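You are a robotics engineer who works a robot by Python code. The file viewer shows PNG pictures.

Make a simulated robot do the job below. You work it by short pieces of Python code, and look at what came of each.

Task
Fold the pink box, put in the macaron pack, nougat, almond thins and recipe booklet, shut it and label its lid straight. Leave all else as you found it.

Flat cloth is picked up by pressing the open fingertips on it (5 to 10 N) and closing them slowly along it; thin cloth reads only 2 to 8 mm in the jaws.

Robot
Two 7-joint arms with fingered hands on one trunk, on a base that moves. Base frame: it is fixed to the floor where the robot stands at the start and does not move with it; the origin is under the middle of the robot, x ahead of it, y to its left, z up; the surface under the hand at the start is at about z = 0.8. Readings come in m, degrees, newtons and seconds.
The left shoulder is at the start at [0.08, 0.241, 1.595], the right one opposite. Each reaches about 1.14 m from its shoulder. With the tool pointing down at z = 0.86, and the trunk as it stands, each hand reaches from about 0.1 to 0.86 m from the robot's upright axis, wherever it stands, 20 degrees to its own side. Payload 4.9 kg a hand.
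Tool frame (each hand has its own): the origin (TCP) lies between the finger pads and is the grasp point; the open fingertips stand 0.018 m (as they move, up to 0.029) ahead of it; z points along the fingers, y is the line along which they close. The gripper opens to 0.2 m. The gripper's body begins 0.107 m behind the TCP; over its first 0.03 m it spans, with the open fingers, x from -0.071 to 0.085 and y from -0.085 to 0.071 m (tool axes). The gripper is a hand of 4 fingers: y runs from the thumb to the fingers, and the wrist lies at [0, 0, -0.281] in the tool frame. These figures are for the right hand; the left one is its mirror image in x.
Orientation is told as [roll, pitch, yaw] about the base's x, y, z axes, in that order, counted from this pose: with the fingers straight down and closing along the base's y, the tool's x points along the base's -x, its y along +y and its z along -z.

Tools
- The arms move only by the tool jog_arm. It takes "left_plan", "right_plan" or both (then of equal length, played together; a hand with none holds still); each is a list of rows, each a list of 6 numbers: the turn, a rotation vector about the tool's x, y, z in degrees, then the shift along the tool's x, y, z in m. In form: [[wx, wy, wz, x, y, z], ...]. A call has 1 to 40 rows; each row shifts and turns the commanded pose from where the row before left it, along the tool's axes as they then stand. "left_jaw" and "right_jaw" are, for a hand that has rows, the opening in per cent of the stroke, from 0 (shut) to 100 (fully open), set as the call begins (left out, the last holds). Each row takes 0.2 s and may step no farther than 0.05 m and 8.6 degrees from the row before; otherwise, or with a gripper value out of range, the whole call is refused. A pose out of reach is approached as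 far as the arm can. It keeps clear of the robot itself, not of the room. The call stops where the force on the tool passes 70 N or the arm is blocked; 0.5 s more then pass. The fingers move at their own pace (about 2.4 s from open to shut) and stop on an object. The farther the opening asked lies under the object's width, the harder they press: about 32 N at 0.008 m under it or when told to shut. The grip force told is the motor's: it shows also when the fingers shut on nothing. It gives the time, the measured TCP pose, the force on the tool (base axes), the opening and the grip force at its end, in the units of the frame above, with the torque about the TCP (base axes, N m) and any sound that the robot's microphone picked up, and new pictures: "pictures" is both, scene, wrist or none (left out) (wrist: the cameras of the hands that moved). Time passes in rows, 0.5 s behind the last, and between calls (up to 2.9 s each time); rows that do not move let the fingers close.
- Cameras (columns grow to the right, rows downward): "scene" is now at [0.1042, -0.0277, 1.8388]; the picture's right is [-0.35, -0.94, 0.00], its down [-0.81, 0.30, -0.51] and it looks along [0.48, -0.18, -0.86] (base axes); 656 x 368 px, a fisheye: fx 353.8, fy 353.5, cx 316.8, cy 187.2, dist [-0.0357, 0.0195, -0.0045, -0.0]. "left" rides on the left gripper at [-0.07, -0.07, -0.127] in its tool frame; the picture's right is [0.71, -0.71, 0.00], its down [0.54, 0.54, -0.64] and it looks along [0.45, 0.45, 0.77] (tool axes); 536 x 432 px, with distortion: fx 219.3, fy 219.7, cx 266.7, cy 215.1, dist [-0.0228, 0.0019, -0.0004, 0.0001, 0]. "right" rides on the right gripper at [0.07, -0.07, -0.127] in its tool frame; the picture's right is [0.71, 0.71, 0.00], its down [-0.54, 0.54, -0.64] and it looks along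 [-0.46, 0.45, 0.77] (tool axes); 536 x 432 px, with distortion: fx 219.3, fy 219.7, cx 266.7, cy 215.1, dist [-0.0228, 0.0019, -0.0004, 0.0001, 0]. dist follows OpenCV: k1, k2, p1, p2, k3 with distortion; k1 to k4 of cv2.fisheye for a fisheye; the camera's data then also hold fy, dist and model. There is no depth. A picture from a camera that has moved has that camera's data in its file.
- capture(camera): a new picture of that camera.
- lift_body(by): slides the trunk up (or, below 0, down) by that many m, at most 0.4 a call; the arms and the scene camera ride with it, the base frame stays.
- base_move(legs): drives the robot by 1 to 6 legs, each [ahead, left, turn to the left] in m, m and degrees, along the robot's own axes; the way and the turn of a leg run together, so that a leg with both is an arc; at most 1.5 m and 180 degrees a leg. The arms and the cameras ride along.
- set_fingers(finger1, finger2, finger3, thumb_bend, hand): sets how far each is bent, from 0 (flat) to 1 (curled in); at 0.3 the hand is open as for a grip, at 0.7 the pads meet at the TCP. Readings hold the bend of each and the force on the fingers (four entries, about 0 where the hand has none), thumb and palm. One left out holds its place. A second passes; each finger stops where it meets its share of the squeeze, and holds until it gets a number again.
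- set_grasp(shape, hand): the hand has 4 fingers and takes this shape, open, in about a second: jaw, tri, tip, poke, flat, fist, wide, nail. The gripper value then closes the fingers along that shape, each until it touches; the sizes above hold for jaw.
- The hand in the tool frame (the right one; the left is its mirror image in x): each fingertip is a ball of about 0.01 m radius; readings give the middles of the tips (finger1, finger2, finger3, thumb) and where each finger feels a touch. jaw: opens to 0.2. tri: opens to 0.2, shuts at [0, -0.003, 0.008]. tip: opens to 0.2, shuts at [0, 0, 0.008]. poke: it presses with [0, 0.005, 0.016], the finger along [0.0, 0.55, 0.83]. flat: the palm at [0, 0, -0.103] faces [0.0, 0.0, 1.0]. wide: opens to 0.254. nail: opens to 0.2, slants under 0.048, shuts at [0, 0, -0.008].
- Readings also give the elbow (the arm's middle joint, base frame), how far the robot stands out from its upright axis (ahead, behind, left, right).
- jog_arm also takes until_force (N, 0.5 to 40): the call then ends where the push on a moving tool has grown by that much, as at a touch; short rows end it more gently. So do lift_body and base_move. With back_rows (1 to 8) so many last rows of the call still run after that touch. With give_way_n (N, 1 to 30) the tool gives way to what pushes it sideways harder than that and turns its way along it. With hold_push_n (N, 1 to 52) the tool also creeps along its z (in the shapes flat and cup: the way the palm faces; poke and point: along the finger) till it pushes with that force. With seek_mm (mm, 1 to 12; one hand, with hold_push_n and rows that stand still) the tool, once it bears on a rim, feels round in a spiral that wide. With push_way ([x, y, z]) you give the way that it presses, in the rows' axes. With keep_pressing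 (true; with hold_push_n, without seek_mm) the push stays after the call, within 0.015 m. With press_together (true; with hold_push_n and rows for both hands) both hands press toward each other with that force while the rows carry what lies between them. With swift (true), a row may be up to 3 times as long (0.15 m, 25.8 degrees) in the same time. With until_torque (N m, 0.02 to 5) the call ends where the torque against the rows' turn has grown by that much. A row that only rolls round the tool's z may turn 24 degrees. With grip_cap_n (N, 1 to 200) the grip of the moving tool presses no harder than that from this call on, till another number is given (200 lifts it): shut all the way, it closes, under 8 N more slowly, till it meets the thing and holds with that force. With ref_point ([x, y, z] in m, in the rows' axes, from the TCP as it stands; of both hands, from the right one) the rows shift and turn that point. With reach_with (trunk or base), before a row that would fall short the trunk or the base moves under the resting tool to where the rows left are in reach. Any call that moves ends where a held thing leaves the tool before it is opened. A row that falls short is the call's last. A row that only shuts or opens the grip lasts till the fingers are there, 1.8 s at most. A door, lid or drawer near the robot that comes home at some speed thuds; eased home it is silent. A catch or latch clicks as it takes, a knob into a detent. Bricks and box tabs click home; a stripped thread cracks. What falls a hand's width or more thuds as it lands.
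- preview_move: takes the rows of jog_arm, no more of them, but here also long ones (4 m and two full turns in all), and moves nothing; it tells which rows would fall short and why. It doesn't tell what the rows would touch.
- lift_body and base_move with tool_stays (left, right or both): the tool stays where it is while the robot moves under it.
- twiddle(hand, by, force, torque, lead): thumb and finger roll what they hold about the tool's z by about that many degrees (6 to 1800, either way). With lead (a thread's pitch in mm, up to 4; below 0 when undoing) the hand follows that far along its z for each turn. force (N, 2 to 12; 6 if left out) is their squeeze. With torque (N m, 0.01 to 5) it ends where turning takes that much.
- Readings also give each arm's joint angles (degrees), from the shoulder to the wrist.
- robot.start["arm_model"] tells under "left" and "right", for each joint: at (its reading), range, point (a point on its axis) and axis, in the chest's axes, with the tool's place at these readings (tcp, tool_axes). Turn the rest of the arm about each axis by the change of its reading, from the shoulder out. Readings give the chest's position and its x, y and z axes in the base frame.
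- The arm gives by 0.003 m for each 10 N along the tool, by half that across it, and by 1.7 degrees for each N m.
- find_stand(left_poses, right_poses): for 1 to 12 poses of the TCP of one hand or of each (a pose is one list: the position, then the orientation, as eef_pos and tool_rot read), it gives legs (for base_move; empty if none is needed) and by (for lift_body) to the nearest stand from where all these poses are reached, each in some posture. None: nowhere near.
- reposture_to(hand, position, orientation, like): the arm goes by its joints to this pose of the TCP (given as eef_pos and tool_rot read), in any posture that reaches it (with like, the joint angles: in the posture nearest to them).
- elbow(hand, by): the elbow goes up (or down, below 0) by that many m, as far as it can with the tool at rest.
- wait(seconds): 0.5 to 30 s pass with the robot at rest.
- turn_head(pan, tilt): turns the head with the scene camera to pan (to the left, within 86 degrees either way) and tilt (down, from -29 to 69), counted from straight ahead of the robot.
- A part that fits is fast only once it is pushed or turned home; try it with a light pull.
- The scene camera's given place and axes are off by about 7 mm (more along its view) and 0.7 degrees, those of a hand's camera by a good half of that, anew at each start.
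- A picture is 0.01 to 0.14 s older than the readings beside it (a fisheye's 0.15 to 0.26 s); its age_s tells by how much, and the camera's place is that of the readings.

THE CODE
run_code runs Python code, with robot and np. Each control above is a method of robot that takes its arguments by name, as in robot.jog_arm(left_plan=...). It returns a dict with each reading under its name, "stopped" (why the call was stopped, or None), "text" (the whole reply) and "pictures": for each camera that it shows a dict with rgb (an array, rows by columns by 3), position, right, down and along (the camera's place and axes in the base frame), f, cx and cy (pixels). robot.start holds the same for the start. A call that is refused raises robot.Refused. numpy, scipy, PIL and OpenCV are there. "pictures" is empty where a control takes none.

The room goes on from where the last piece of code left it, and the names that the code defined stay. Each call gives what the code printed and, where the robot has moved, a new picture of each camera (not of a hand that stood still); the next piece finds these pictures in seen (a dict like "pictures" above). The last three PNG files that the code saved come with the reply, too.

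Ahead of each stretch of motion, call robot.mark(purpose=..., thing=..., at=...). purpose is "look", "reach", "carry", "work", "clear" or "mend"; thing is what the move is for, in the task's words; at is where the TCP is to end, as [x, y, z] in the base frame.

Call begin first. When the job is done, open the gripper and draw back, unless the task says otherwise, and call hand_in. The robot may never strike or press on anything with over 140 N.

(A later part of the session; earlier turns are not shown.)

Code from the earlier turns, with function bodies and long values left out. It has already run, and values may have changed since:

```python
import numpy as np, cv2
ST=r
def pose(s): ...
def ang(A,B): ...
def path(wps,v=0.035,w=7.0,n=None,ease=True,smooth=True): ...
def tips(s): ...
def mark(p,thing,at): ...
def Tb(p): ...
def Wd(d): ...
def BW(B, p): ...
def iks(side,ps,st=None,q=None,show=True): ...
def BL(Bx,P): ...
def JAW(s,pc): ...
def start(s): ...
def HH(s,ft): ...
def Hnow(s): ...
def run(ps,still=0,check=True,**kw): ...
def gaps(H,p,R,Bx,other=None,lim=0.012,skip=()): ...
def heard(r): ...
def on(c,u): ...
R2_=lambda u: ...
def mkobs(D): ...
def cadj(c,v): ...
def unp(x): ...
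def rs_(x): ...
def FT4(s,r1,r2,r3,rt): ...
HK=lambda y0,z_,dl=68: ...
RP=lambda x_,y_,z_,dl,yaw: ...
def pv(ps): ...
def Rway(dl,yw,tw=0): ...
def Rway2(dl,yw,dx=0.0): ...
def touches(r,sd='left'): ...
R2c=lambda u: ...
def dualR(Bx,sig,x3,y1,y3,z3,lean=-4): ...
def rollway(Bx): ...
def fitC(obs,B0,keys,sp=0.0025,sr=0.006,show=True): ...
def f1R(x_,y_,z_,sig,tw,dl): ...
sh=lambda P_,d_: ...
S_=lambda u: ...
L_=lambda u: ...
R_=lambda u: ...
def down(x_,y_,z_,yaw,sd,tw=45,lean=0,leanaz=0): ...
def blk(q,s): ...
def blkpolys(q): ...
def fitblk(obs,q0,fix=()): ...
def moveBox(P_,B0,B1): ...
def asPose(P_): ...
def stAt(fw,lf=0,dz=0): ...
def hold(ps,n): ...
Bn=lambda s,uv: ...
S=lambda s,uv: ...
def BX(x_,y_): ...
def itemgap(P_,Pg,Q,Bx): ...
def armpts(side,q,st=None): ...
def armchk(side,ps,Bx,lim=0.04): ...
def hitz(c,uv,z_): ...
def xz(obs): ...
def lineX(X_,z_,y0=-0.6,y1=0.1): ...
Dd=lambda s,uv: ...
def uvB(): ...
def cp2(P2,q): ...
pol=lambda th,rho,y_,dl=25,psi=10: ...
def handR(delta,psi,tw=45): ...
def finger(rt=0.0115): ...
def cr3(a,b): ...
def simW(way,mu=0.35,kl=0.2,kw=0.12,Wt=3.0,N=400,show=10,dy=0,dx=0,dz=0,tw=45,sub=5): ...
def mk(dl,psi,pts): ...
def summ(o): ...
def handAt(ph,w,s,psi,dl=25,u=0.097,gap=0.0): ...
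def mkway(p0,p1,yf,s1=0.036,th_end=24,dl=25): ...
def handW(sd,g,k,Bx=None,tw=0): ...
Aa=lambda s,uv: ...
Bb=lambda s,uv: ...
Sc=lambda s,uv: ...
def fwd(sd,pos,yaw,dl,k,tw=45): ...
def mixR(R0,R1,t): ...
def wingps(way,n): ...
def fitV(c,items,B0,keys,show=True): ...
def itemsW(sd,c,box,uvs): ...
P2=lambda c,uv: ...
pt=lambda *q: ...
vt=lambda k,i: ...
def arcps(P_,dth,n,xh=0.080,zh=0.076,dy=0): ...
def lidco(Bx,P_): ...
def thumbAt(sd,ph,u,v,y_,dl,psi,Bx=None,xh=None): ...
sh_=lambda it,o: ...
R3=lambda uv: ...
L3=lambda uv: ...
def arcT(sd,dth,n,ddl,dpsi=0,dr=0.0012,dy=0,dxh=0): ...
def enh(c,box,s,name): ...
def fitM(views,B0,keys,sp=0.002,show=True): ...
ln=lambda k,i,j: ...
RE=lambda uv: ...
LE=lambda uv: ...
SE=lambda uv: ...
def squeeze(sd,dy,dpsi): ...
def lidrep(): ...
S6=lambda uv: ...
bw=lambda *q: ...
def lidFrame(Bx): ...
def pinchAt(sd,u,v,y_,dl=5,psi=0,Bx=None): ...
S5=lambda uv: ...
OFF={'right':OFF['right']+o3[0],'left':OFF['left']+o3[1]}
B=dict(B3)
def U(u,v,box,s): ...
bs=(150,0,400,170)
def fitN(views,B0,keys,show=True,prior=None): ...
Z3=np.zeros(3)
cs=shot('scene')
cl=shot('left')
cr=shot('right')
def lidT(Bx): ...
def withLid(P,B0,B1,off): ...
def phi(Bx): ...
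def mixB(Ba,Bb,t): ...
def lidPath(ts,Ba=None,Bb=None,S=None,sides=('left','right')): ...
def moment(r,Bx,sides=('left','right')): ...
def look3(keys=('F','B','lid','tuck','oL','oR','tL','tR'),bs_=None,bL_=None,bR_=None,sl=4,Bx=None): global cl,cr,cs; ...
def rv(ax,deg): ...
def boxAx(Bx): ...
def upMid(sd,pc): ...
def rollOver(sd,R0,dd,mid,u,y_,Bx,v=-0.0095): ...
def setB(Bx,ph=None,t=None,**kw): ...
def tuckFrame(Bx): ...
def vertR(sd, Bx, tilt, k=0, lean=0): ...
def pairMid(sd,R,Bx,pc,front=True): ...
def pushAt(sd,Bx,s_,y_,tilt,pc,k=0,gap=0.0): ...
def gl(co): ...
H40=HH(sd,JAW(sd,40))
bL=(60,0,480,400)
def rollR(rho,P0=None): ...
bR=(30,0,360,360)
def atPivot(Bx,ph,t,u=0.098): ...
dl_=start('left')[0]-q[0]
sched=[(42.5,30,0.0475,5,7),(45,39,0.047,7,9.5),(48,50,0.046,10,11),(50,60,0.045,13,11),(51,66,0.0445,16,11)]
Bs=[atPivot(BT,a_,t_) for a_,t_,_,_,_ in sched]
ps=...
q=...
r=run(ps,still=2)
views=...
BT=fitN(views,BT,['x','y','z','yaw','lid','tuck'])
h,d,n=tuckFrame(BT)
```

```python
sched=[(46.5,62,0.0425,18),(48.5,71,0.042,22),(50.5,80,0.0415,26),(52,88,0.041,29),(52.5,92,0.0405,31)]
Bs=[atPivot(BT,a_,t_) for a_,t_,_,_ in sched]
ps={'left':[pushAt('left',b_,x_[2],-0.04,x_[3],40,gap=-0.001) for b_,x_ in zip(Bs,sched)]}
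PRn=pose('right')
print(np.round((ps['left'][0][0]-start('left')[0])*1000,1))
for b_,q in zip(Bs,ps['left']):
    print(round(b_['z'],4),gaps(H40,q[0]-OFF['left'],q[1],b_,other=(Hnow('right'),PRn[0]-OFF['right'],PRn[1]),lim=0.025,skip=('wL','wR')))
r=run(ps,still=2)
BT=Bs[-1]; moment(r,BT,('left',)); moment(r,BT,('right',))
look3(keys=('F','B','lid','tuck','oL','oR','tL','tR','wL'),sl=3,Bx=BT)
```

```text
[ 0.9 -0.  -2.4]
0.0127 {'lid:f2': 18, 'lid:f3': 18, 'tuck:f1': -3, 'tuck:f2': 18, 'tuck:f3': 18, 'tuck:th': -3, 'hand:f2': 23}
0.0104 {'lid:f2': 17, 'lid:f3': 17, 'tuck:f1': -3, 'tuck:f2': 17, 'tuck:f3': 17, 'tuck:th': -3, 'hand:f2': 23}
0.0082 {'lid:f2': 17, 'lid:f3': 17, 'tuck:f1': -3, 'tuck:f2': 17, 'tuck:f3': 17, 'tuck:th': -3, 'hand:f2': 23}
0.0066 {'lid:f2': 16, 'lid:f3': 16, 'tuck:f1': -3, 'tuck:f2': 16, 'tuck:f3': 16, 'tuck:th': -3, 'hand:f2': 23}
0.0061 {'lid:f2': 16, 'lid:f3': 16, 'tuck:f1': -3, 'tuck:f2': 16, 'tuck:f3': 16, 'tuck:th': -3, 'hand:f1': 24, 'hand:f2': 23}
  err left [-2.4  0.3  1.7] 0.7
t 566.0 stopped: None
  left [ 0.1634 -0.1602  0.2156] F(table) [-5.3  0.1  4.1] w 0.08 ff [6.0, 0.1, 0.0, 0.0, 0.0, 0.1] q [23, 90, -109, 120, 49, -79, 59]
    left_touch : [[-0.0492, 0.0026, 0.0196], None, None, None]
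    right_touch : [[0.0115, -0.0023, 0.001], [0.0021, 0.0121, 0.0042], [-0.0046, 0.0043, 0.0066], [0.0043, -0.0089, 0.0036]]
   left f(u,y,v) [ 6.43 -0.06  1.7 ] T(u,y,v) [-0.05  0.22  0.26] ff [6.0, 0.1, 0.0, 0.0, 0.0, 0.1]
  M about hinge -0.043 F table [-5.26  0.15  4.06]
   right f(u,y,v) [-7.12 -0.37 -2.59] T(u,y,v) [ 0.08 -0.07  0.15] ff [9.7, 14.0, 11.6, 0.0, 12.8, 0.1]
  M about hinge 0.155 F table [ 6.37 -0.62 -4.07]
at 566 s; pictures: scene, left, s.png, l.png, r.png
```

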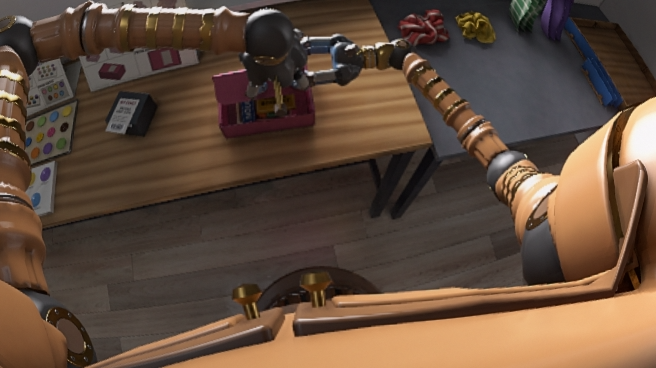

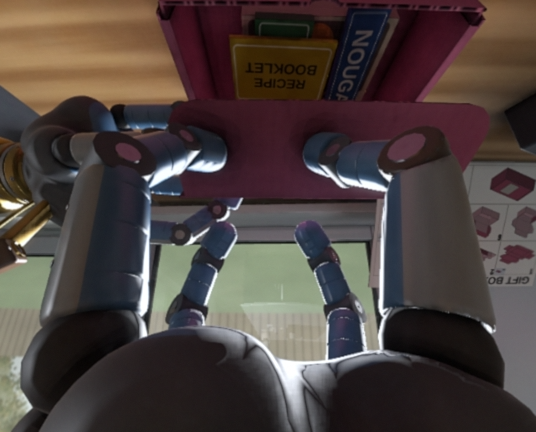

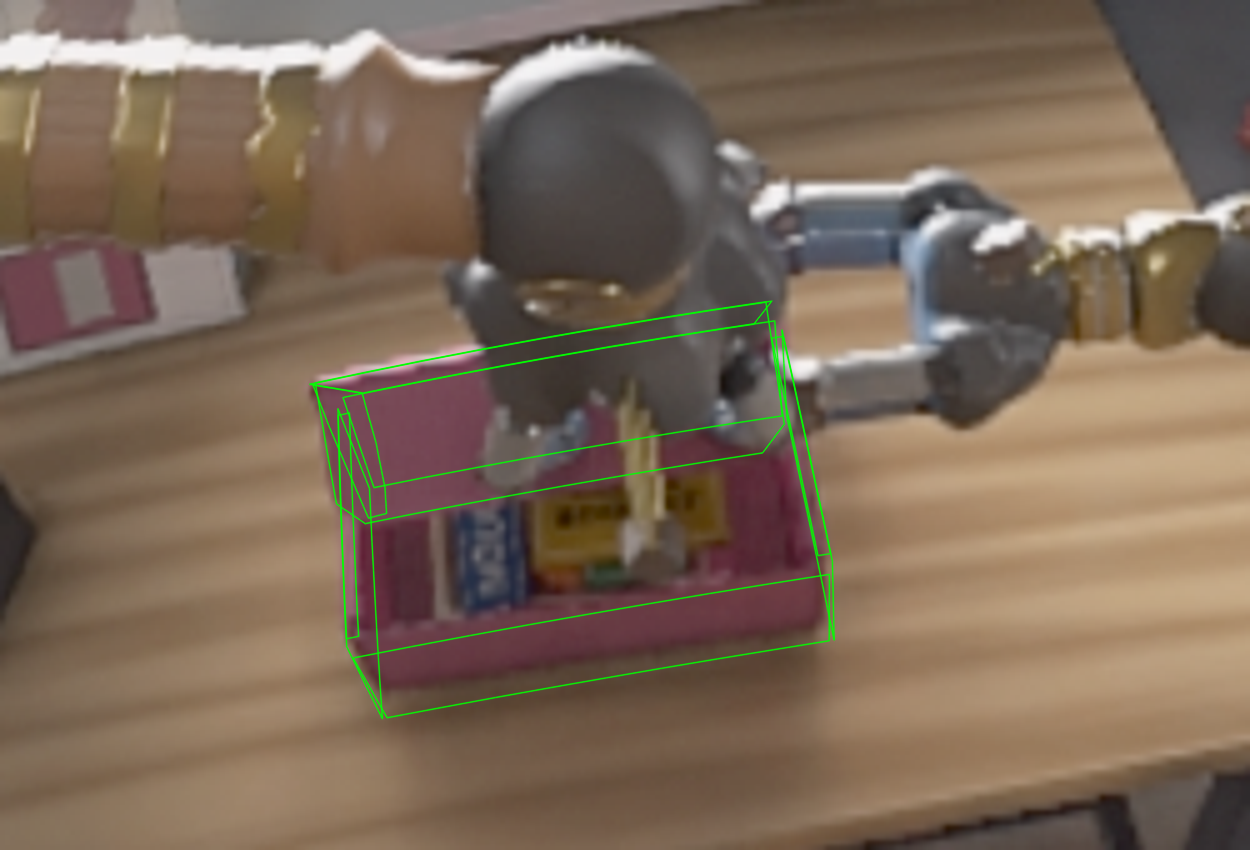

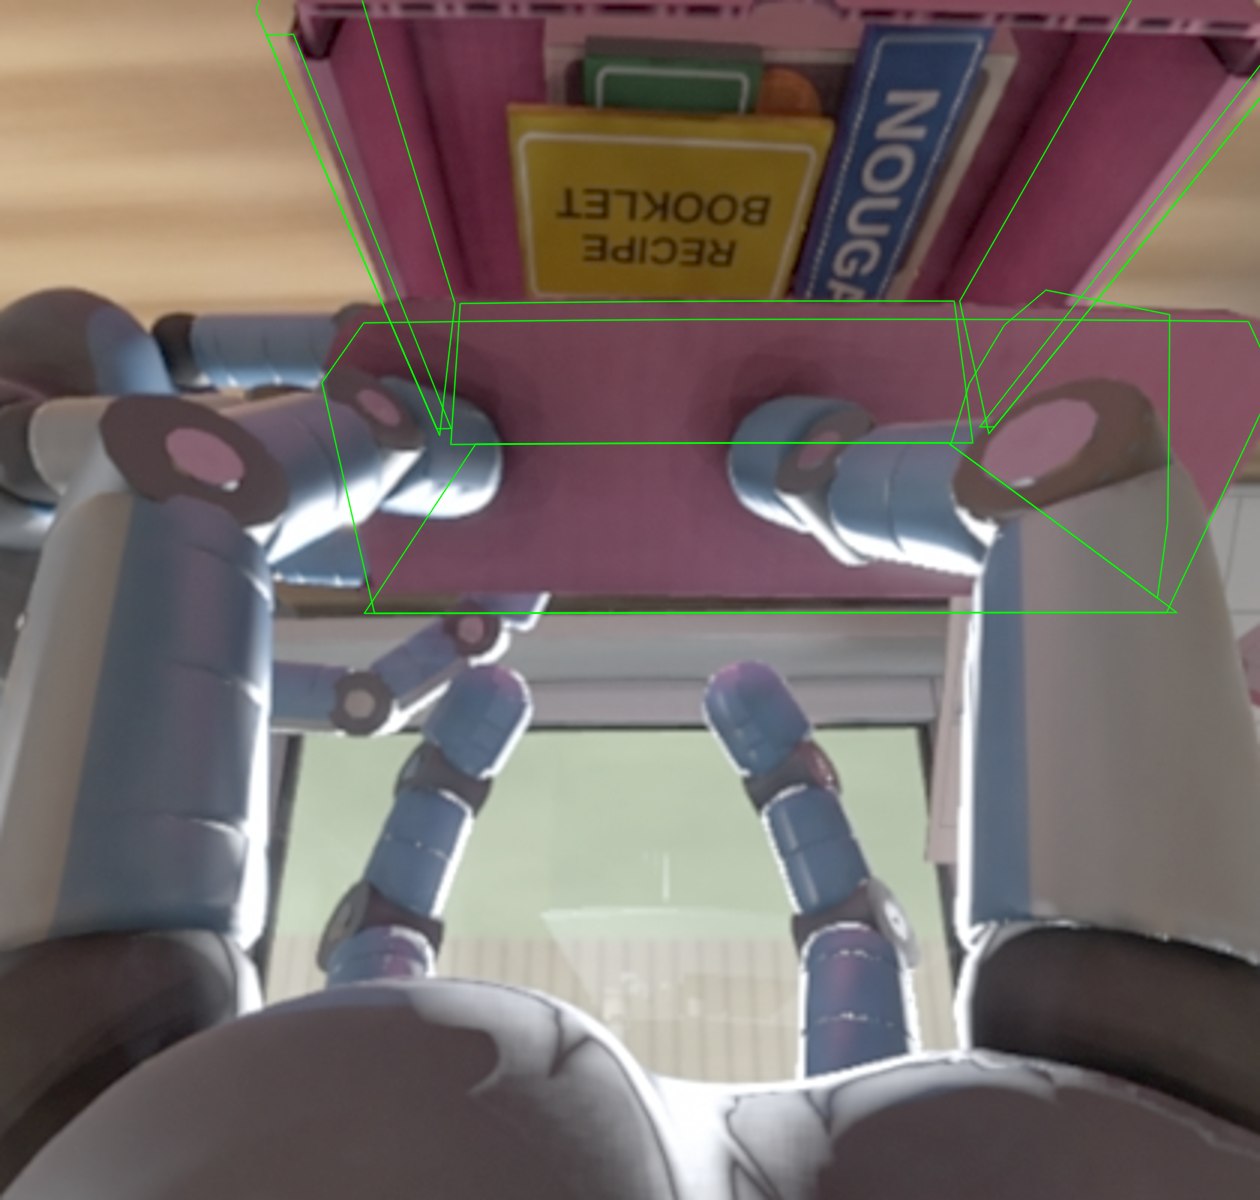

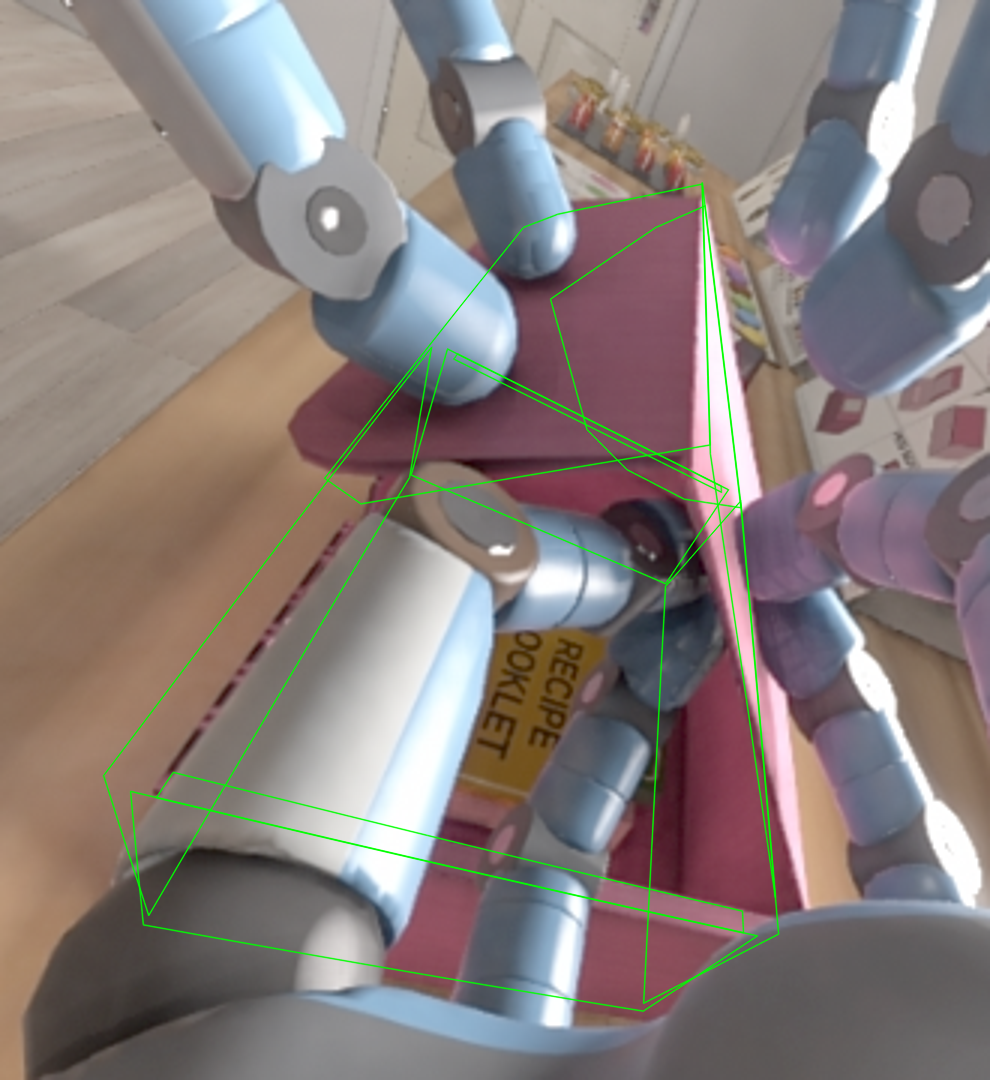

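```python
views=[(cs,Z3,1.0,[('v','lid',2,U(310,393,bs,5)),('l','tuck',2,3,U(450,503,bs,5))]),
 (cr,OFF['right'],0.7,[('v','lid',1,U(693,457,bR,3)),('l','lid',0,1,U(728,620,bR,3)),('l','lid',0,1,U(800,890,bR,3)),('v','lid',2,U(697,197,bR,3)),('l','tuck',0,1,U(400,467,bR,3)),('l','tuck',0,1,U(600,460,bR,3))]),
 (cl,OFF['left'],0.5,[('l','tuck',2,3,U(450,300,bL,3)),('l','tuck',2,3,U(1150,309,bL,3)),('v','lid',1,U(362,596,bL,3)),('l','lid',1,2,U(800,594,bL,3))])]
BT=fitN(views,BT,['x','y','z','yaw','lid','tuck']); print(phi(BT))
h,d,n=tuckFrame(BT)
print('left tips (s,n)',np.round([[ (t_-OFF['left']-h)@d,(t_-OFF['left']-h)@n] for t_ in tips('left')],4).tolist())
print('right',np.round(lidco(BT,tips('right')-OFF['right'])[0],4), ST['right_fingertips'])
print(np.round(Tb(lidFrame(BT)[0]),4),np.round(Tb(lidFrame(B)[0]),4))
# backstop poses for the right hand
BG=setB(BT,54,58,z=0.0025,x=0.184)
def backAt(sd,Bx,y_,z_,tilt,pc,k,lean=0,gap=0.0):
    R=vertR(sd,Bx,tilt,k,lean); o_,A=boxAx(Bx)
    P=BW(Bx,np.array([0.0788+0.0007+z_*np.tan(np.radians(90-Bx['B']))+0.011+gap,y_,z_])).ravel()
    return (P+OFF[sd]-R@pairMid(sd,R,Bx,pc),R)
for k in (0,1,-1,2):
  for tl,le in ((-10,0),(-15,35)):
    q=backAt('right',BG,-0.04,0.06,tl,37,k,le)
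    print(k,tl,le,'turn',round(ang(q[1],pose('right')[1])),np.round(Wd(np.eye(3)[2])@q[1][:,2],2),np.round(q[1][:,2],2),end=' '); iks('right',path([pose('right'),q],n=8))
```

```text
{'x': 0.1915, 'y': -0.1207, 'z': 0.0101, 'yaw': -2.8729, 'lid': 48.6937, 'tuck': 80.8068}
[-0.3 -0.9  1.6 -1.4  1.2 -0.1  0.1  0.2 -1.2  0.4 -0.5 -1.2 -0.5  1.
  0.2 -0.7]
48.0
left tips (s,n) [[0.0396, 0.0109], [-0.0312, 0.0074], [-0.0312, 0.0082], [0.0396, 0.0101]]
right [[ 0.1046 -0.0084 -0.077 ]
 [ 0.0863 -0.008  -0.0752]
 [ 0.0896  0.0145 -0.0789]
 [ 0.1053  0.0148 -0.0744]] [[0.018, 0.0007, 0.0013], [0.0078, 0.0157, 0.0042], [-0.0094, 0.0009, 0.0004], [-0.001, -0.0126, 0.0039]]
[ 0.2791 -0.1251  0.0876] [ 0.2705 -0.1277  0.08  ]
0 -10 0 turn 99 -0.98 [-0.17  0.04 -0.98] right ik [  8.  75. -99.  46.  92. -80.  -4.] err 0.0
0 -15 35 turn 69 -0.79 [-0.06  0.61 -0.79] right ik [ 21.  64. -84.  47. 106. -73. -21.] err 0.0
1 -10 0 turn 153 -0.98 [-0.17  0.04 -0.98] right ik [  8.  73. -95.  46.  88. -82. -94.] err 0.0189
1 -15 35 turn 141 -0.79 [-0.06  0.61 -0.79] right ik [  21.   62.  -79.   47.  100.  -76. -110.] err 0.0
-1 -10 0 turn 94 -0.98 [-0.17  0.04 -0.98] right ik [   7.   77. -105.   46.   98.  -78.   86.] err 0.0001
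-1 -15 35 turn 68 -0.79 [-0.06  0.61 -0.79] right ik [ 21.  68. -94.  47. 115. -69.  67.] err 0.0001
2 -10 0 turn 143 -0.98 [-0.17  0.04 -0.98] right ik [  4.  59. -55.  46.  50. -97. 170.] err 0.0002
2 -15 35 turn 139 -0.79 [-0.06  0.61 -0.79] right ik [  20.   73. -106.   47.  129.  -65.  154.] err 0.0
at 566 s; pictures: none, as the robot has not moved
```

```python
sched=[(49,77,0.040,-0.04,28,11,1),(51,70,0.041,-0.04,23,10,3),(53,62,0.043,-0.038,17,9,6),(54,56,0.047,-0.028,11,8,9),(54,54,0.052,-0.013,6,7,11),(54,54,0.055,-0.002,4,7,12),(54,54,0.056,0,4,7,12)]
Bs=[atPivot(BT,x_[0],x_[1]) for x_ in sched]
def pitchR(P0,dd,Bx):
    o_,eu_,ey_,ev_=lidFrame(Bx); c_=o_+0.097*eu_+0.003*ev_-0.076*ey_+OFF['right']; Q=rv(eu_,dd); return (c_+Q@(P0[0]-c_),Q@P0[1])
ps={'left':[pushAt('left',b_,x_[2],x_[3],x_[4],40,gap=0.0) for b_,x_ in zip(Bs,sched)],'right':[pitchR(rollR(x_[5]),x_[6],b_) for b_,x_ in zip(Bs,sched)]}
print(np.round((ps['left'][0][0]-start('left')[0])*1000,1),np.round((ps['right'][0][0]-start('right')[0])*1000,1))
for b_,q,qr in zip(Bs,ps['left'],ps['right']):
    print(round(b_['z'],4),gaps(H40,q[0]-OFF['left'],q[1],b_,other=(Hnow('right'),qr[0]-OFF['right'],qr[1]),lim=0.025,skip=('wL','wR')),gaps(Hnow('right'),qr[0]-OFF['right'],qr[1],b_,lim=0.015,skip=('lid','wR')))
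print(pv(ps))
```

```text
[-1.7  2.   4.5] [-0.  -0.1  0. ]
0.009 {'lid:f2': 20, 'lid:f3': 20, 'tuck:f1': -2, 'tuck:f2': 20, 'tuck:f3': 20, 'tuck:th': -2} {'tuck:th': 12, 'oR:f3': 1, 'tR:f3': 1, 'iR:f3': 4}
0.0068 {'lid:f2': 20, 'lid:f3': 20, 'tuck:f1': -2, 'tuck:f2': 20, 'tuck:f3': 20, 'tuck:th': -2, 'hand:f2': 24} {'oR:f3': 4, 'tR:f3': 4, 'iR:f3': 8}
0.0047 {'lid:f2': 21, 'lid:f3': 21, 'tuck:f1': -2, 'tuck:f2': 21, 'tuck:f3': 21, 'tuck:th': -2, 'hand:f2': 24} {'oR:f3': 9, 'tR:f3': 9, 'iR:f3': 12}
0.0037 {'lid:f2': 19, 'lid:f3': 19, 'tuck:f1': -2, 'tuck:f2': 19, 'tuck:f3': 19, 'tuck:th': -2} {'oR:f3': 12, 'tR:f3': 12, 'iR:f3': 15}
0.0037 {'lid:f2': 13, 'lid:f3': 13, 'tuck:f1': -2, 'tuck:f2': 13, 'tuck:f3': 13, 'tuck:th': -2} {'oR:f3': 13, 'tR:f3': 13}
0.0037 {'lid:f2': 9, 'lid:f3': 9, 'tuck:f1': -2, 'tuck:f2': 9, 'tuck:f3': 9, 'tuck:th': -2} {'oR:f3': 14, 'tR:f3': 14}
0.0037 {'lid:f2': 8, 'lid:f3': 8, 'tuck:f1': -2, 'tuck:f2': 8, 'tuck:f3': 8, 'tuck:th': -2} {'oR:f3': 14, 'tR:f3': 14}
every row is in reach
at 566 s; pictures: scene
```

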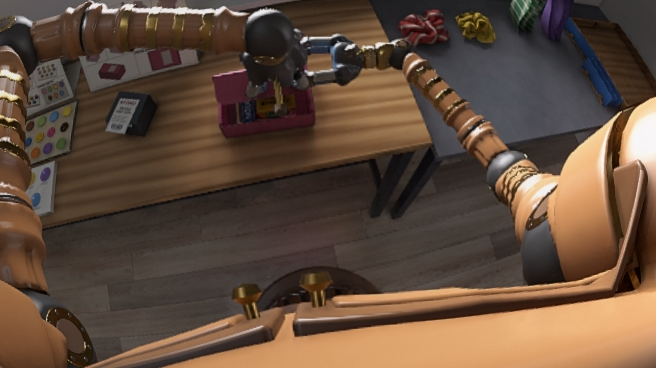

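```python
ps['left']=[pushAt('left',b_,x_[2],x_[3],max(x_[4],8),40,gap=0.0) for b_,x_ in zip(Bs,sched)]
mark('work','lid and tuck flap, to hold the lid while the right wing is let go',ps['left'][-1][0])
r=run(ps,still=2)
BT=Bs[-1]; moment(r,BT,('left',)); moment(r,BT,('right',))
look3(keys=('F','B','lid','tuck','oL','oR','tL','tR','wL'),sl=3,Bx=BT)
```

```text
err left [ 0.9 -0.4  1.1] 0.1
  err right [-0.3 -0.3  1.2] 0.5
t 568.3 stopped: None
  left [ 0.1612 -0.1189  0.2317] F(table) [ 0.1 -0.1  1. ] w 0.0798 ff [0.8, 0.0, 0.0, 0.0, 0.0, 0.1] q [28, 91, -102, 110, 78, -77, 36]
  right [ 0.2066 -0.2002  0.1575] F(table) [ 0.6  0.7 -1.3] w 0.0262 ff [16.4, 12.6, 16.1, 0.0, 13.3, 0.0] q [51, 43, -80, 74, 124, -73, 8]
    left_touch : [[-0.049, -0.0058, 0.0197], None, None, None]
    right_touch : [[0.0127, -0.0028, 0.0096], [0.0033, 0.0105, 0.0102], [-0.0046, 0.0016, 0.0008], [0.0038, -0.0086, 0.0041]]
   left f(u,y,v) [ 0.71 -0.08 -0.64] T(u,y,v) [-0.    0.02  0.05] ff [0.8, 0.0, 0.0, 0.0, 0.0, 0.1]
  M about hinge 0.141 F table [ 0.1  -0.08  0.95]
   right f(u,y,v) [-1.37  0.77  0.25] T(u,y,v) [-0.3   0.03  0.01] ff [16.4, 12.6, 16.1, 0.0, 13.3, 0.0]
  M about hinge 0.003 F table [ 0.64  0.74 -1.26]
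at 568 s; pictures: scene, right, left, s.png, l.png, r.png
```

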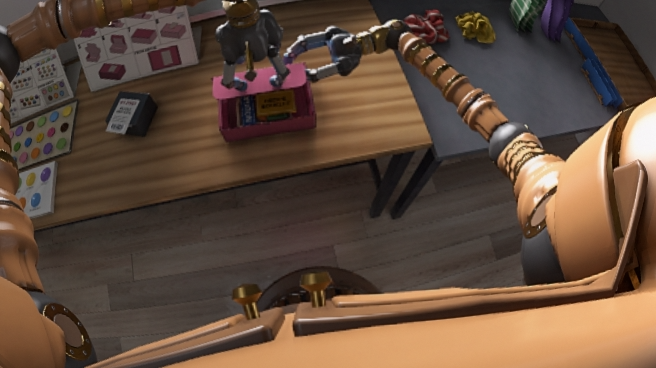

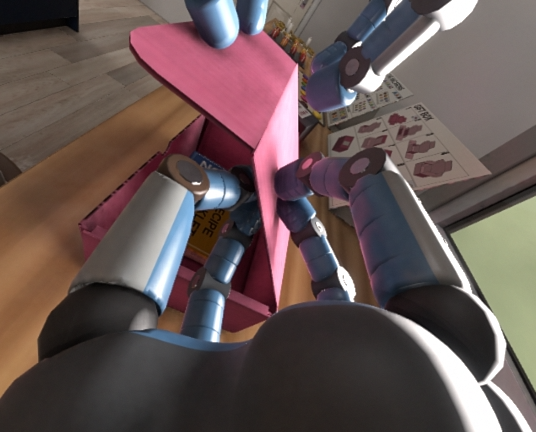

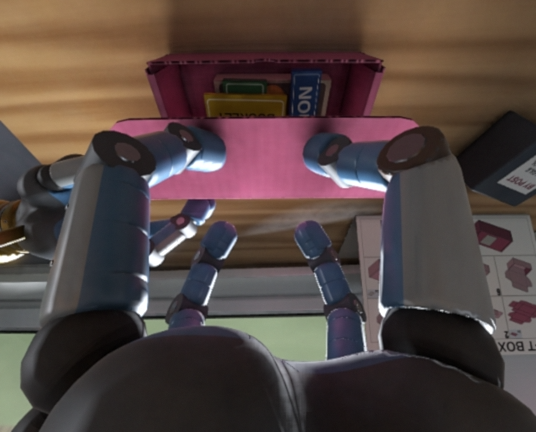

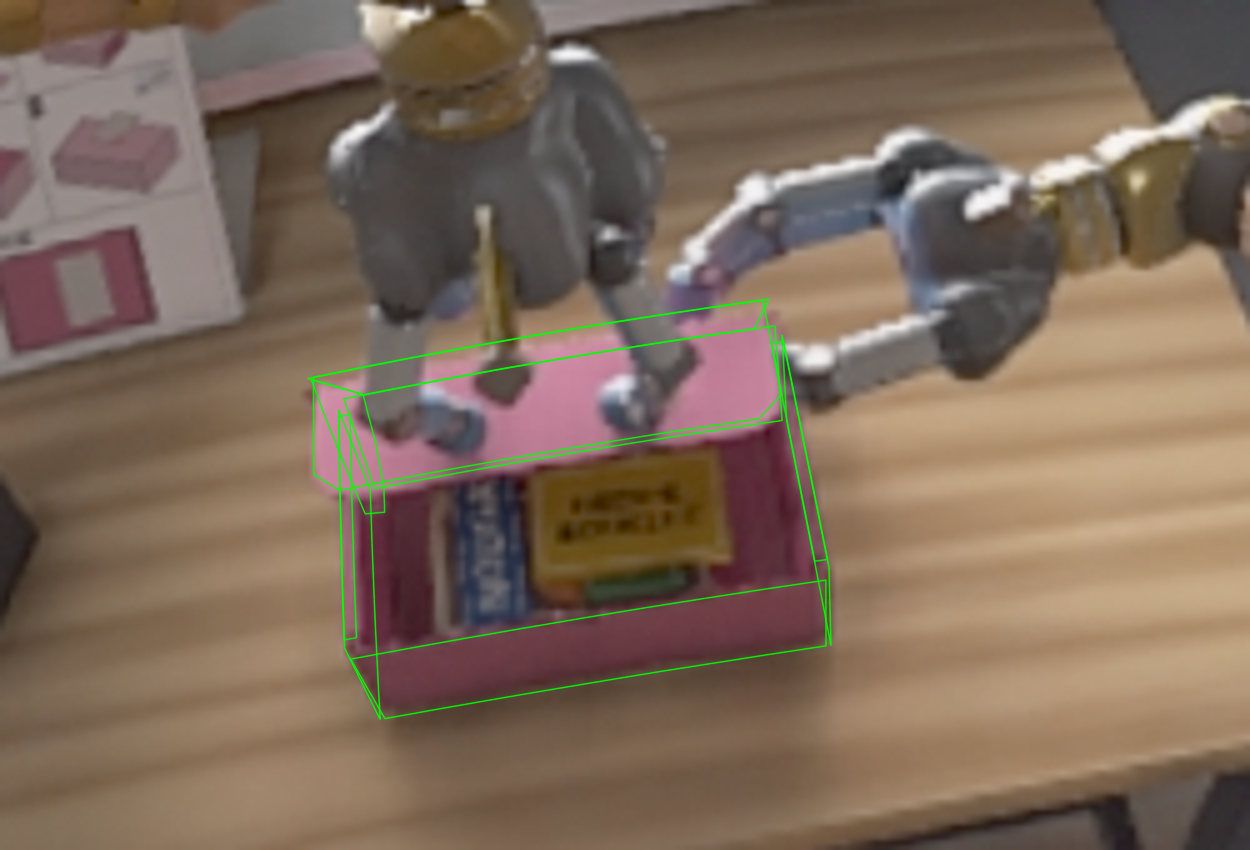

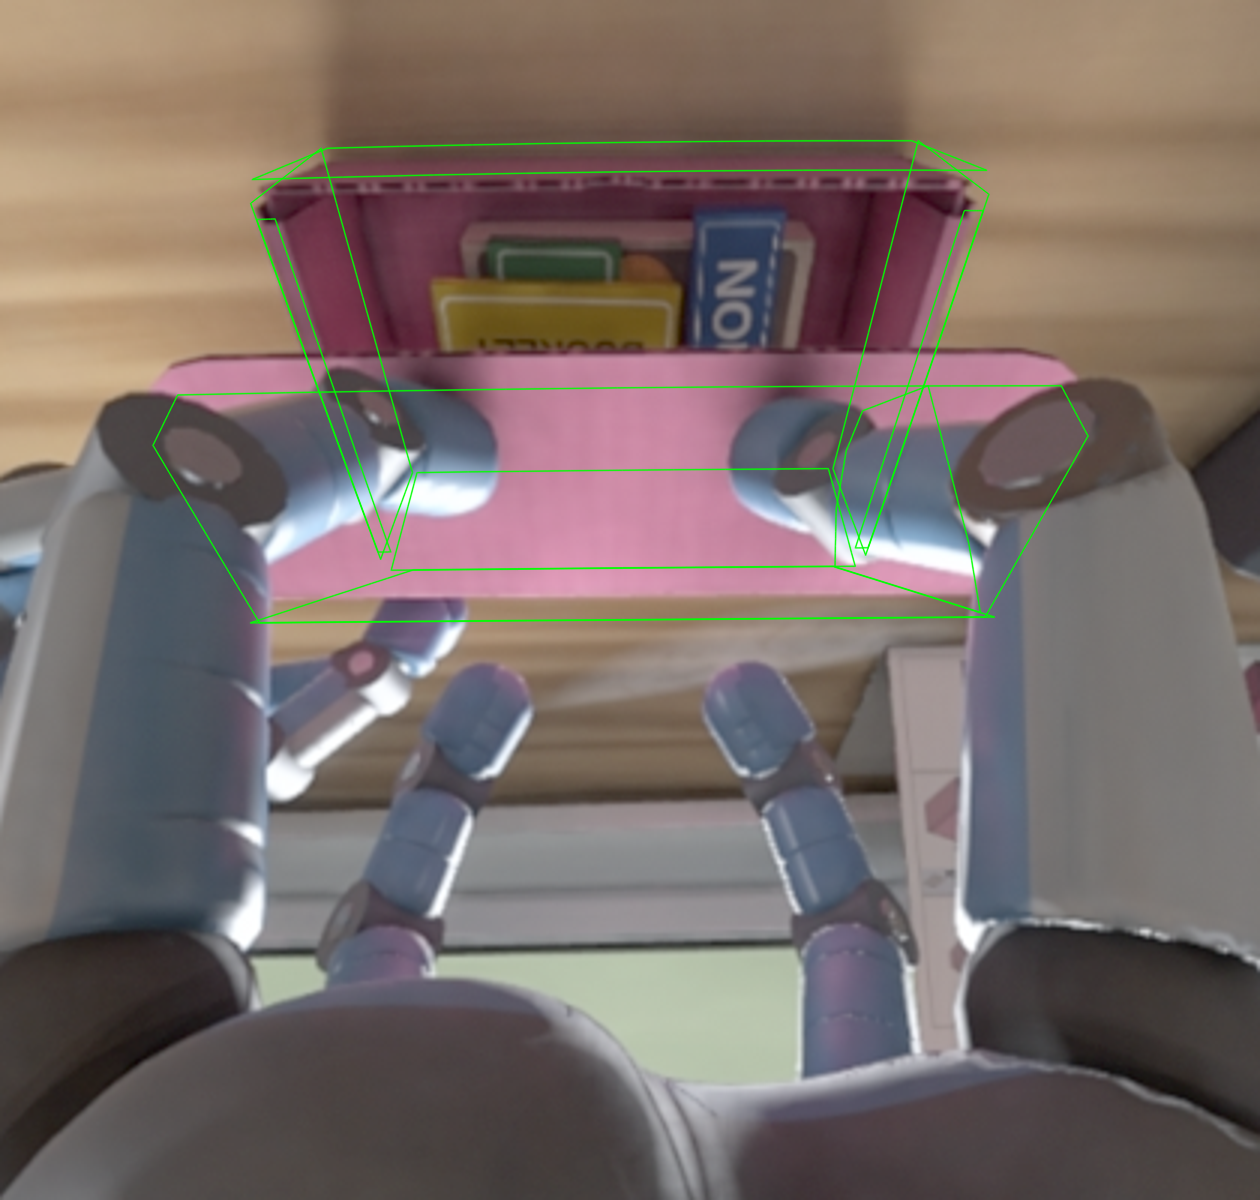

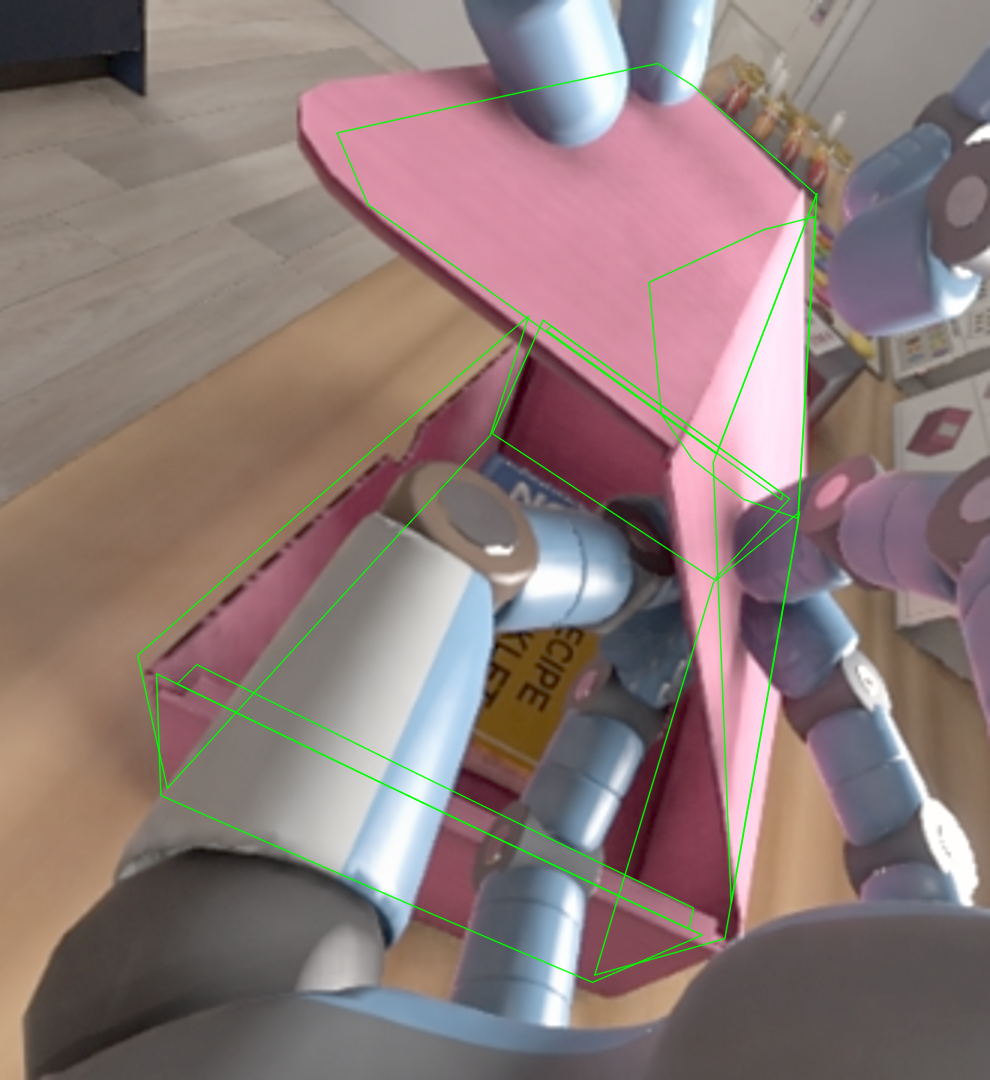

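```python
views=[(cs,Z3,1.0,[('v','lid',2,U(306,393,bs,5)),('l','tuck',2,3,U(550,465,bs,5))]),
 (cr,OFF['right'],0.7,[('v','lid',1,U(670,452,bR,3)),('l','lid',0,1,U(695,630,bR,3)),('l','lid',0,1,U(736,910,bR,3)),('v','lid',2,U(803,192,bR,3)),('l','tuck',0,1,U(400,237,bR,3)),('l','tuck',0,1,U(600,392,bR,3)),('l','tuck',2,3,U(400,75,bR,3))]),
 (cl,OFF['left'],0.5,[('l','tuck',2,3,U(300,355,bL,3)),('l','tuck',2,3,U(950,351,bL,3)),('l','lid',1,2,U(350,598,bL,3)),('l','lid',1,2,U(900,595,bL,3))])]
BT=fitN(views,BT,['x','y','z','yaw','lid','tuck']); print(phi(BT))
h,d,n=tuckFrame(BT)
print('left tips (s,n)',np.round([[ (t_-OFF['left']-h)@d,(t_-OFF['left']-h)@n] for t_ in tips('left')],4).tolist())
print('right',np.round(lidco(BT,tips('right')-OFF['right'])[0],4), ST['right_fingertips'])
sd='right'; pa,Ra=start(sd); o,eu,ey,ev=lidFrame(BT)
print('z in lid',np.round([Ra[:,2]@eu,Ra[:,2]@ey,Ra[:,2]@ev],3)); ftn=np.array(ST['right_fingertips']); m0=(ftn[0]+ftn[1])/2; m1=upMid(sd,25)
lat=Ra@(np.array(JAW(sd,25))[0]-np.array(JAW(sd,25))[1]); lat/=np.linalg.norm(lat); print('f1-f2 in lid',np.round([lat@eu,lat@ey,lat@ev],3))
print('upper mid cmd',np.round(lidco(BT,pa+Ra@m0-OFF[sd])[0],4))
```

```text
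{'x': 0.1836, 'y': -0.1214, 'z': 0.0066, 'yaw': -2.8735, 'lid': 46.0409, 'tuck': 48.0199}
[ 1.  -0.2 -0.5 -1.  -0.2  0.4 -0.1 -1.1 -1.  -0.2 -0.6 -0.9 -1.1 -0.6
 -0.   0.2]
50.6
left tips (s,n) [[0.0493, 0.0124], [-0.0206, 0.0253], [-0.0209, 0.0259], [0.0481, 0.0131]]
right [[ 0.104  -0.01   -0.0735]
 [ 0.0861 -0.0092 -0.0729]
 [ 0.0876  0.0113 -0.0792]
 [ 0.1036  0.013  -0.0745]] [[0.018, 0.0007, 0.0013], [0.0061, 0.014, 0.0029], [-0.0095, -0.0007, 0.0006], [0.0003, -0.0137, 0.0048]]
z in lid [-0.046  0.98   0.193]
f1-f2 in lid [ 0.994  0.063 -0.084]
upper mid cmd [[ 0.095  -0.0096 -0.0732]]
at 568 s; pictures: none, as the robot has not moved
```

```python
PCb=27; m1=upMid(sd,PCb); H27=HH(sd,JAW(sd,PCb))
BG=setB(BT,52.5,53,z=0.0025,x=0.183)
rel=[]
for f_,dd,ro,y_,v_ in ((0.15,5,-1,-0.073,-0.0095),(0.5,13,-3,-0.073,-0.0095),(0.85,21,-4,-0.074,-0.0095),(1,29,-4,-0.077,-0.0095),(1,36,-4,-0.083,-0.0105),(1,42,-4,-0.091,-0.016),(1,47,-4,-0.096,-0.03)):
    rel.append(rollOver(sd,rv(ey,ro)@Ra,dd,m0+(m1-m0)*f_,0.096,y_,BT,v_))
def backAt(sd,Bx,y_,z_,tilt,pc,k,lean=0,gap=0.0):
    o_,A=boxAx(Bx); a_=np.radians(90-Bx['B']); nw=A@np.array([np.cos(a_),0,-np.sin(a_)])
    R=vertR(sd,Bx,tilt,k,lean); ft=np.array(JAW(sd,pc),float); i=np.argsort((ft@R.T)@A[:,0])[:2]
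    for _ in range(4):
        e=R@(ft[i[0]]-ft[i[1]]); e/=np.linalg.norm(e); e*=np.sign(e@A[:,1]); R=rv(A[:,2],np.degrees(np.arcsin(e@nw)))@R
    P=BW(Bx,np.array([0.0788+z_*np.tan(a_),y_,z_])).ravel()+(0.0115+gap)*nw
    return (P+OFF[sd]-R@ft[i].mean(0),R)
QB=backAt(sd,BG,0.0,0.060,-22,PCb,-1,15,gap=0.018)
wq=(rel[-1][0]-0.03*ev-0.01*eu+0.01*ey,mixR(rel[-1][1],QB[1],0.25))
wq2=(QB[0]+np.array([0.004,-0.015,0.04]),mixR(rel[-1][1],QB[1],0.8))
pr=rel+path([rel[-1],wq,wq2,QB],v=0.03)
PLn=pose('left'); HL=Hnow('left')
for j,q in enumerate(pr):
    print(j,np.round(Tb(q[0]),3),gaps(H27,q[0]-OFF[sd],q[1],BT if j<7 else BG,other=(HL,PLn[0]-OFF['left'],PLn[1]),lim=0.022,skip=('wR',)))
q=backAt(sd,BG,0.0,0.060,-22,PCb,-1,15); print(gaps(H27,q[0]-OFF[sd],q[1],BG,other=(HL,PLn[0]-OFF['left'],PLn[1]),lim=0.03)); print(np.round([BL(BG,t_) for t_ in q[0]+np.array(JAW(sd,PCb))@q[1].T-OFF[sd]],3))
print(pv({'right':pr})); iks('right',pr); print(armchk('right',pr,BG))
```

```text
0 [ 0.205 -0.202  0.158] {'lid:f1': 7, 'lid:f2': 3, 'lid:f3': 21, 'lid:th': 17, 'tuck:th': 21, 'eBR:f3': 8, 'oR:f3': 5, 'tR:f3': 5, 'iR:f3': 7}
1 [ 0.202 -0.208  0.157] {'lid:f1': 1, 'lid:f2': 1, 'lid:f3': 19, 'lid:th': 17, 'eBR:f3': 13, 'oR:f3': 12, 'tR:f3': 12, 'iR:f3': 14}
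2 [ 0.201 -0.215  0.158] {'lid:f1': -3, 'lid:f2': -2, 'lid:f3': 17, 'lid:th': 17, 'tuck:f1': 21, 'eBR:f3': 18, 'oR:f3': 19, 'tR:f3': 19, 'iR:f3': 19}
3 [ 0.202 -0.222  0.159] {'lid:f1': -4, 'lid:f2': -3, 'lid:f3': 16, 'lid:th': 15, 'tuck:f1': 20, 'eBR:f3': 22, 'tR:f3': 22, 'iR:f3': 22}
4 [ 0.204 -0.23   0.162] {'lid:f1': -3, 'lid:f2': -2, 'lid:f3': 15, 'lid:th': 15, 'tuck:f1': 20}
5 [ 0.21  -0.239  0.167] {'lid:f1': 2, 'lid:f2': 4, 'lid:f3': 15, 'lid:th': 14}
6 [ 0.222 -0.245  0.177] {'lid:f1': 16, 'lid:f2': 18, 'lid:f3': 19, 'lid:th': 16}
7 [ 0.226 -0.244  0.181] {'lid:f1': 21, 'lid:f3': 20, 'lid:th': 14}
8 [ 0.235 -0.242  0.186] {'lid:th': 13}
9 [ 0.245 -0.239  0.188] {'lid:th': 16}
10 [ 0.257 -0.235  0.188] {}
11 [ 0.273 -0.224  0.182] {}
12 [ 0.29  -0.208  0.17 ] {}
13 [ 0.307 -0.189  0.154] {}
14 [ 0.321 -0.17   0.136] {}
15 [ 0.331 -0.153  0.118] {}
16 [ 0.333 -0.142  0.101] {}
17 [ 0.331 -0.135  0.085] {'B:th': 20, 'lid:th': 20}
18 [ 0.329 -0.13   0.07 ] {'B:f3': 19, 'B:th': 17, 'lid:f3': 19, 'lid:th': 17}
19 [ 0.326 -0.128  0.062] {'B:f3': 16, 'B:th': 16, 'lid:f3': 16, 'lid:th': 16, 'table:f2': 20}
{'B:f3': -2, 'B:th': -2, 'lid:f3': -2, 'lid:th': -2, 'wR:f3': 16, 'table:f2': 22}
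[[ 0.146  0.029  0.045]
 [ 0.145 -0.022  0.033]
 [ 0.096 -0.025  0.052]
 [ 0.098  0.025  0.065]]
right hand would fall short: row 16, 18 (row 16: the arm is stretched; short by 0.024 m and 6.0 degrees; the last pose is in reach with the trunk moved by -0.1 m; with reach_with the robot looks for a
right ik [ -5.  71. -90.  14. 106. -86.  62.] err 0.0185
[([48.0, 46.0, -80.0, 71.0, 124.0, -76.0, 7.0], {}), ([45.0, 50.0, -80.0, 68.0, 123.0, -80.0, 6.0], {}), ([42.0, 54.0, -81.0, 65.0, 122.0, -85.0, 5.0], {}), ([38.0, 59.0, -82.0, 61.0, 121.0, -90.0, 4.0], {}), ([34.0, 62.0, -83.0, 57.0, 121.0, -94.0, 3.0], {}), ([30.0, 65.0, -84.0, 52.0, 120.0, -99.0, 1.0], {}), ([25.0, 68.0, -84.0, 46.0, 119.0, -103.0, -2.0], {}), ([26.0, 69.0, -85.0, 47.0, 119.0, -102.0, 1.0], {}), ([26.0, 70.0, -85.0, 48.0, 119.0, -100.0, 7.0], {}), ([26.0, 71.0, -86.0, 49.0, 119.0, -98.0, 14.0], {}), ([25.0, 72.0, -87.0, 48.0, 118.0, -96.0, 20.0], {}), ([22.0, 73.0, -88.0, 45.0, 117.0, -95.0, 26.0], {}), ([18.0, 74.0, -88.0, 40.0, 117.0, -94.0, 30.0], {}), ([11.0, 74.0, -89.0, 31.0, 116.0, -93.0, 33.0], {}), ([-0.0, 74.0, -89.0, 11.0, 116.0, -95.0, 31.0], {}), ([-1.0, 74.0, -90.0, 14.0, 114.0, -91.0, 39.0], {}), ([-2.0, 73.0, -90.0, 14.0, 112.0, -89.0, 46.0], {}), ([-3.0, 73.0, -91.0, 14.0, 110.0, -87.0, 53.0], {}), ([-5.0, 72.0, -91.0, 14.0, 108.0, -86.0, 59.0], {}), ([-5.0, 71.0, -90.0, 14.0, 106.0, -86.0, 62.0], {})]
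at 568 s; pictures: scene
```

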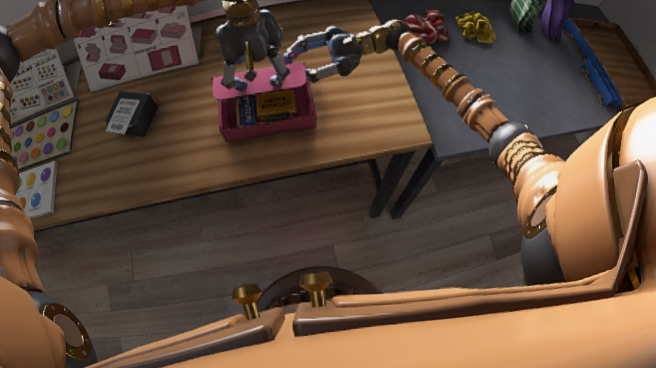

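```python
for tl in (0,-6,-12):
  for le in (10,20,32):
    q0=backAt(sd,BG,-0.005,0.066,tl,PCb,-1,le,gap=0.018); q=backAt(sd,BG,-0.005,0.066,tl,PCb,-1,le)
    print(tl,le,gaps(H27,q[0]-OFF[sd],q[1],BG,other=(HL,PLn[0]-OFF['left'],PLn[1]),lim=0.025,skip=('wR',)),np.round([BL(BG,t_) for t_ in q[0]+np.array(JAW(sd,PCb))[2:]@q[1].T-OFF[sd]],3).tolist(),end=' '); iks('right',rel+path([rel[-1],q0],n=6))
```

```text
0 10 {'B:f3': -8, 'B:th': -4, 'lid:f3': -8, 'lid:th': -4} [[0.097, -0.031, 0.06], [0.098, 0.021, 0.069]] right ik [  16.   77. -103.   62.   91.  -64.   95.] err 0.0
0 20 {'B:f3': -12, 'B:th': -2, 'lid:f3': -12, 'lid:th': -2} [[0.097, -0.03, 0.056], [0.099, 0.02, 0.074]] right ik [  21.   74. -101.   65.   94.  -58.   91.] err 0.0
0 32 {'B:f3': -12, 'B:th': -1, 'lid:f3': -13, 'lid:th': -1, 'lid:palm': 19} [[0.096, -0.027, 0.051], [0.1, 0.017, 0.079]] right ik [ 28.  69. -98.  68.  98. -52.  84.] err 0.0
-6 10 {'B:f3': -6, 'B:th': -4, 'lid:f3': -6, 'lid:th': -4} [[0.097, -0.031, 0.06], [0.098, 0.021, 0.069]] right ik [  12.   76. -102.   52.   98.  -70.   87.] err 0.0
-6 20 {'B:f3': -9, 'B:th': -1, 'lid:f3': -9, 'lid:th': -1} [[0.097, -0.03, 0.056], [0.099, 0.02, 0.074]] right ik [ 17.  73. -99.  56. 101. -65.  83.] err 0.0
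-6 32 {'B:f3': -12, 'B:th': -1, 'lid:f3': -11, 'lid:th': -1} [[0.096, -0.027, 0.051], [0.1, 0.017, 0.078]] right ik [ 23.  69. -95.  57. 106. -61.  75.] err 0.0
-12 10 {'B:f3': -5, 'B:th': -3, 'lid:f3': -5, 'lid:th': -3} [[0.097, -0.031, 0.06], [0.098, 0.021, 0.069]] right ik [   5.   75. -100.   39.  103.  -76.   78.] err 0.0001
-12 20 {'B:f3': -6, 'B:th': -1, 'lid:f3': -6, 'lid:th': -1} [[0.097, -0.03, 0.056], [0.099, 0.02, 0.073]] right ik [ 11.  72. -97.  43. 107. -72.  74.] err 0.0
-12 32 {'B:f3': -10, 'B:th': -1, 'lid:f3': -10, 'lid:th': -1} [[0.096, -0.027, 0.051], [0.099, 0.017, 0.078]] right ik [ 15.  69. -92.  43. 112. -70.  66.] err 0.0
at 568 s; pictures: none, as the robot has not moved
```

```python
rel=[]
for f_,dd,ro,y_,v_ in ((0.15,5,-1,-0.073,-0.0098),(0.5,13,-3,-0.073,-0.0105),(0.85,21,-4,-0.074,-0.011),(1,29,-4,-0.077,-0.0115),(1,36,-4,-0.083,-0.012),(1,42,-4,-0.091,-0.017),(1,47,-4,-0.096,-0.031)):
    rel.append(rollOver(sd,rv(ey,ro)@Ra,dd,m0+(m1-m0)*f_,0.096,y_,BT,v_))
QB=backAt(sd,BG,-0.005,0.063,-9,PCb,-1,12,gap=0.02)
wq=(rel[-1][0]-0.03*ev-0.01*eu+0.008*ey,mixR(rel[-1][1],QB[1],0.25))
wq2=(QB[0]+np.array([0.0,-0.02,0.04]),mixR(rel[-1][1],QB[1],0.8))
pr=rel+path([rel[-1],wq,wq2,QB],v=0.035)
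for j,q in enumerate(pr[6:]):
    g_=gaps(H27,q[0]-OFF[sd],q[1],BG,other=(HL,PLn[0]-OFF['left'],PLn[1]),lim=0.016,skip=('wR',))
    if g_: print(j+6,g_)
print(len(pr))
mark('clear','right wing of the lid, then behind the box to back it',QB[0])
r=run({'right':pr},still=2,right_jaw=PCb)
moment(r,BG,('left',)); print(heard(r))
bR=(30,0,536,400)
BG['wR']=100
look3(keys=('F','B','lid','tuck','oL','oR','tL','tR','wL','wR'),sl=2,Bx=BG)
```

```text
6 {'lid:f1': 16}
7 {'lid:th': 14}
8 {'lid:th': 13}
9 {'lid:th': 16}
19 {'B:f3': 11, 'lid:f3': 11}
20
  err right [-1.5 -0.8  1.3] 0.7
t 573.0 stopped: None
  right [ 0.3267 -0.1354  0.0721] F(table) [-0.1  0.   0.1] w 0.0537 ff [0.0, 0.1, 0.0, 0.1, 0.2, 0.0] q [11, 75, -101, 49, 101, -72, 83]
    left_touch : [None, None, None, [-0.0058, -0.0528, 0.0182]]
   left f(u,y,v) [ 0.95  0.22 -0.57] T(u,y,v) [-0.03  0.05 -0.04] ff [0.2, 0.0, 0.0, 0.0, 0.8, 0.0]
  M about hinge 0.154 F table [-0.12  0.23  1.1 ]
[]
at 573 s; pictures: scene, right, s.png, l.png, r.png
```

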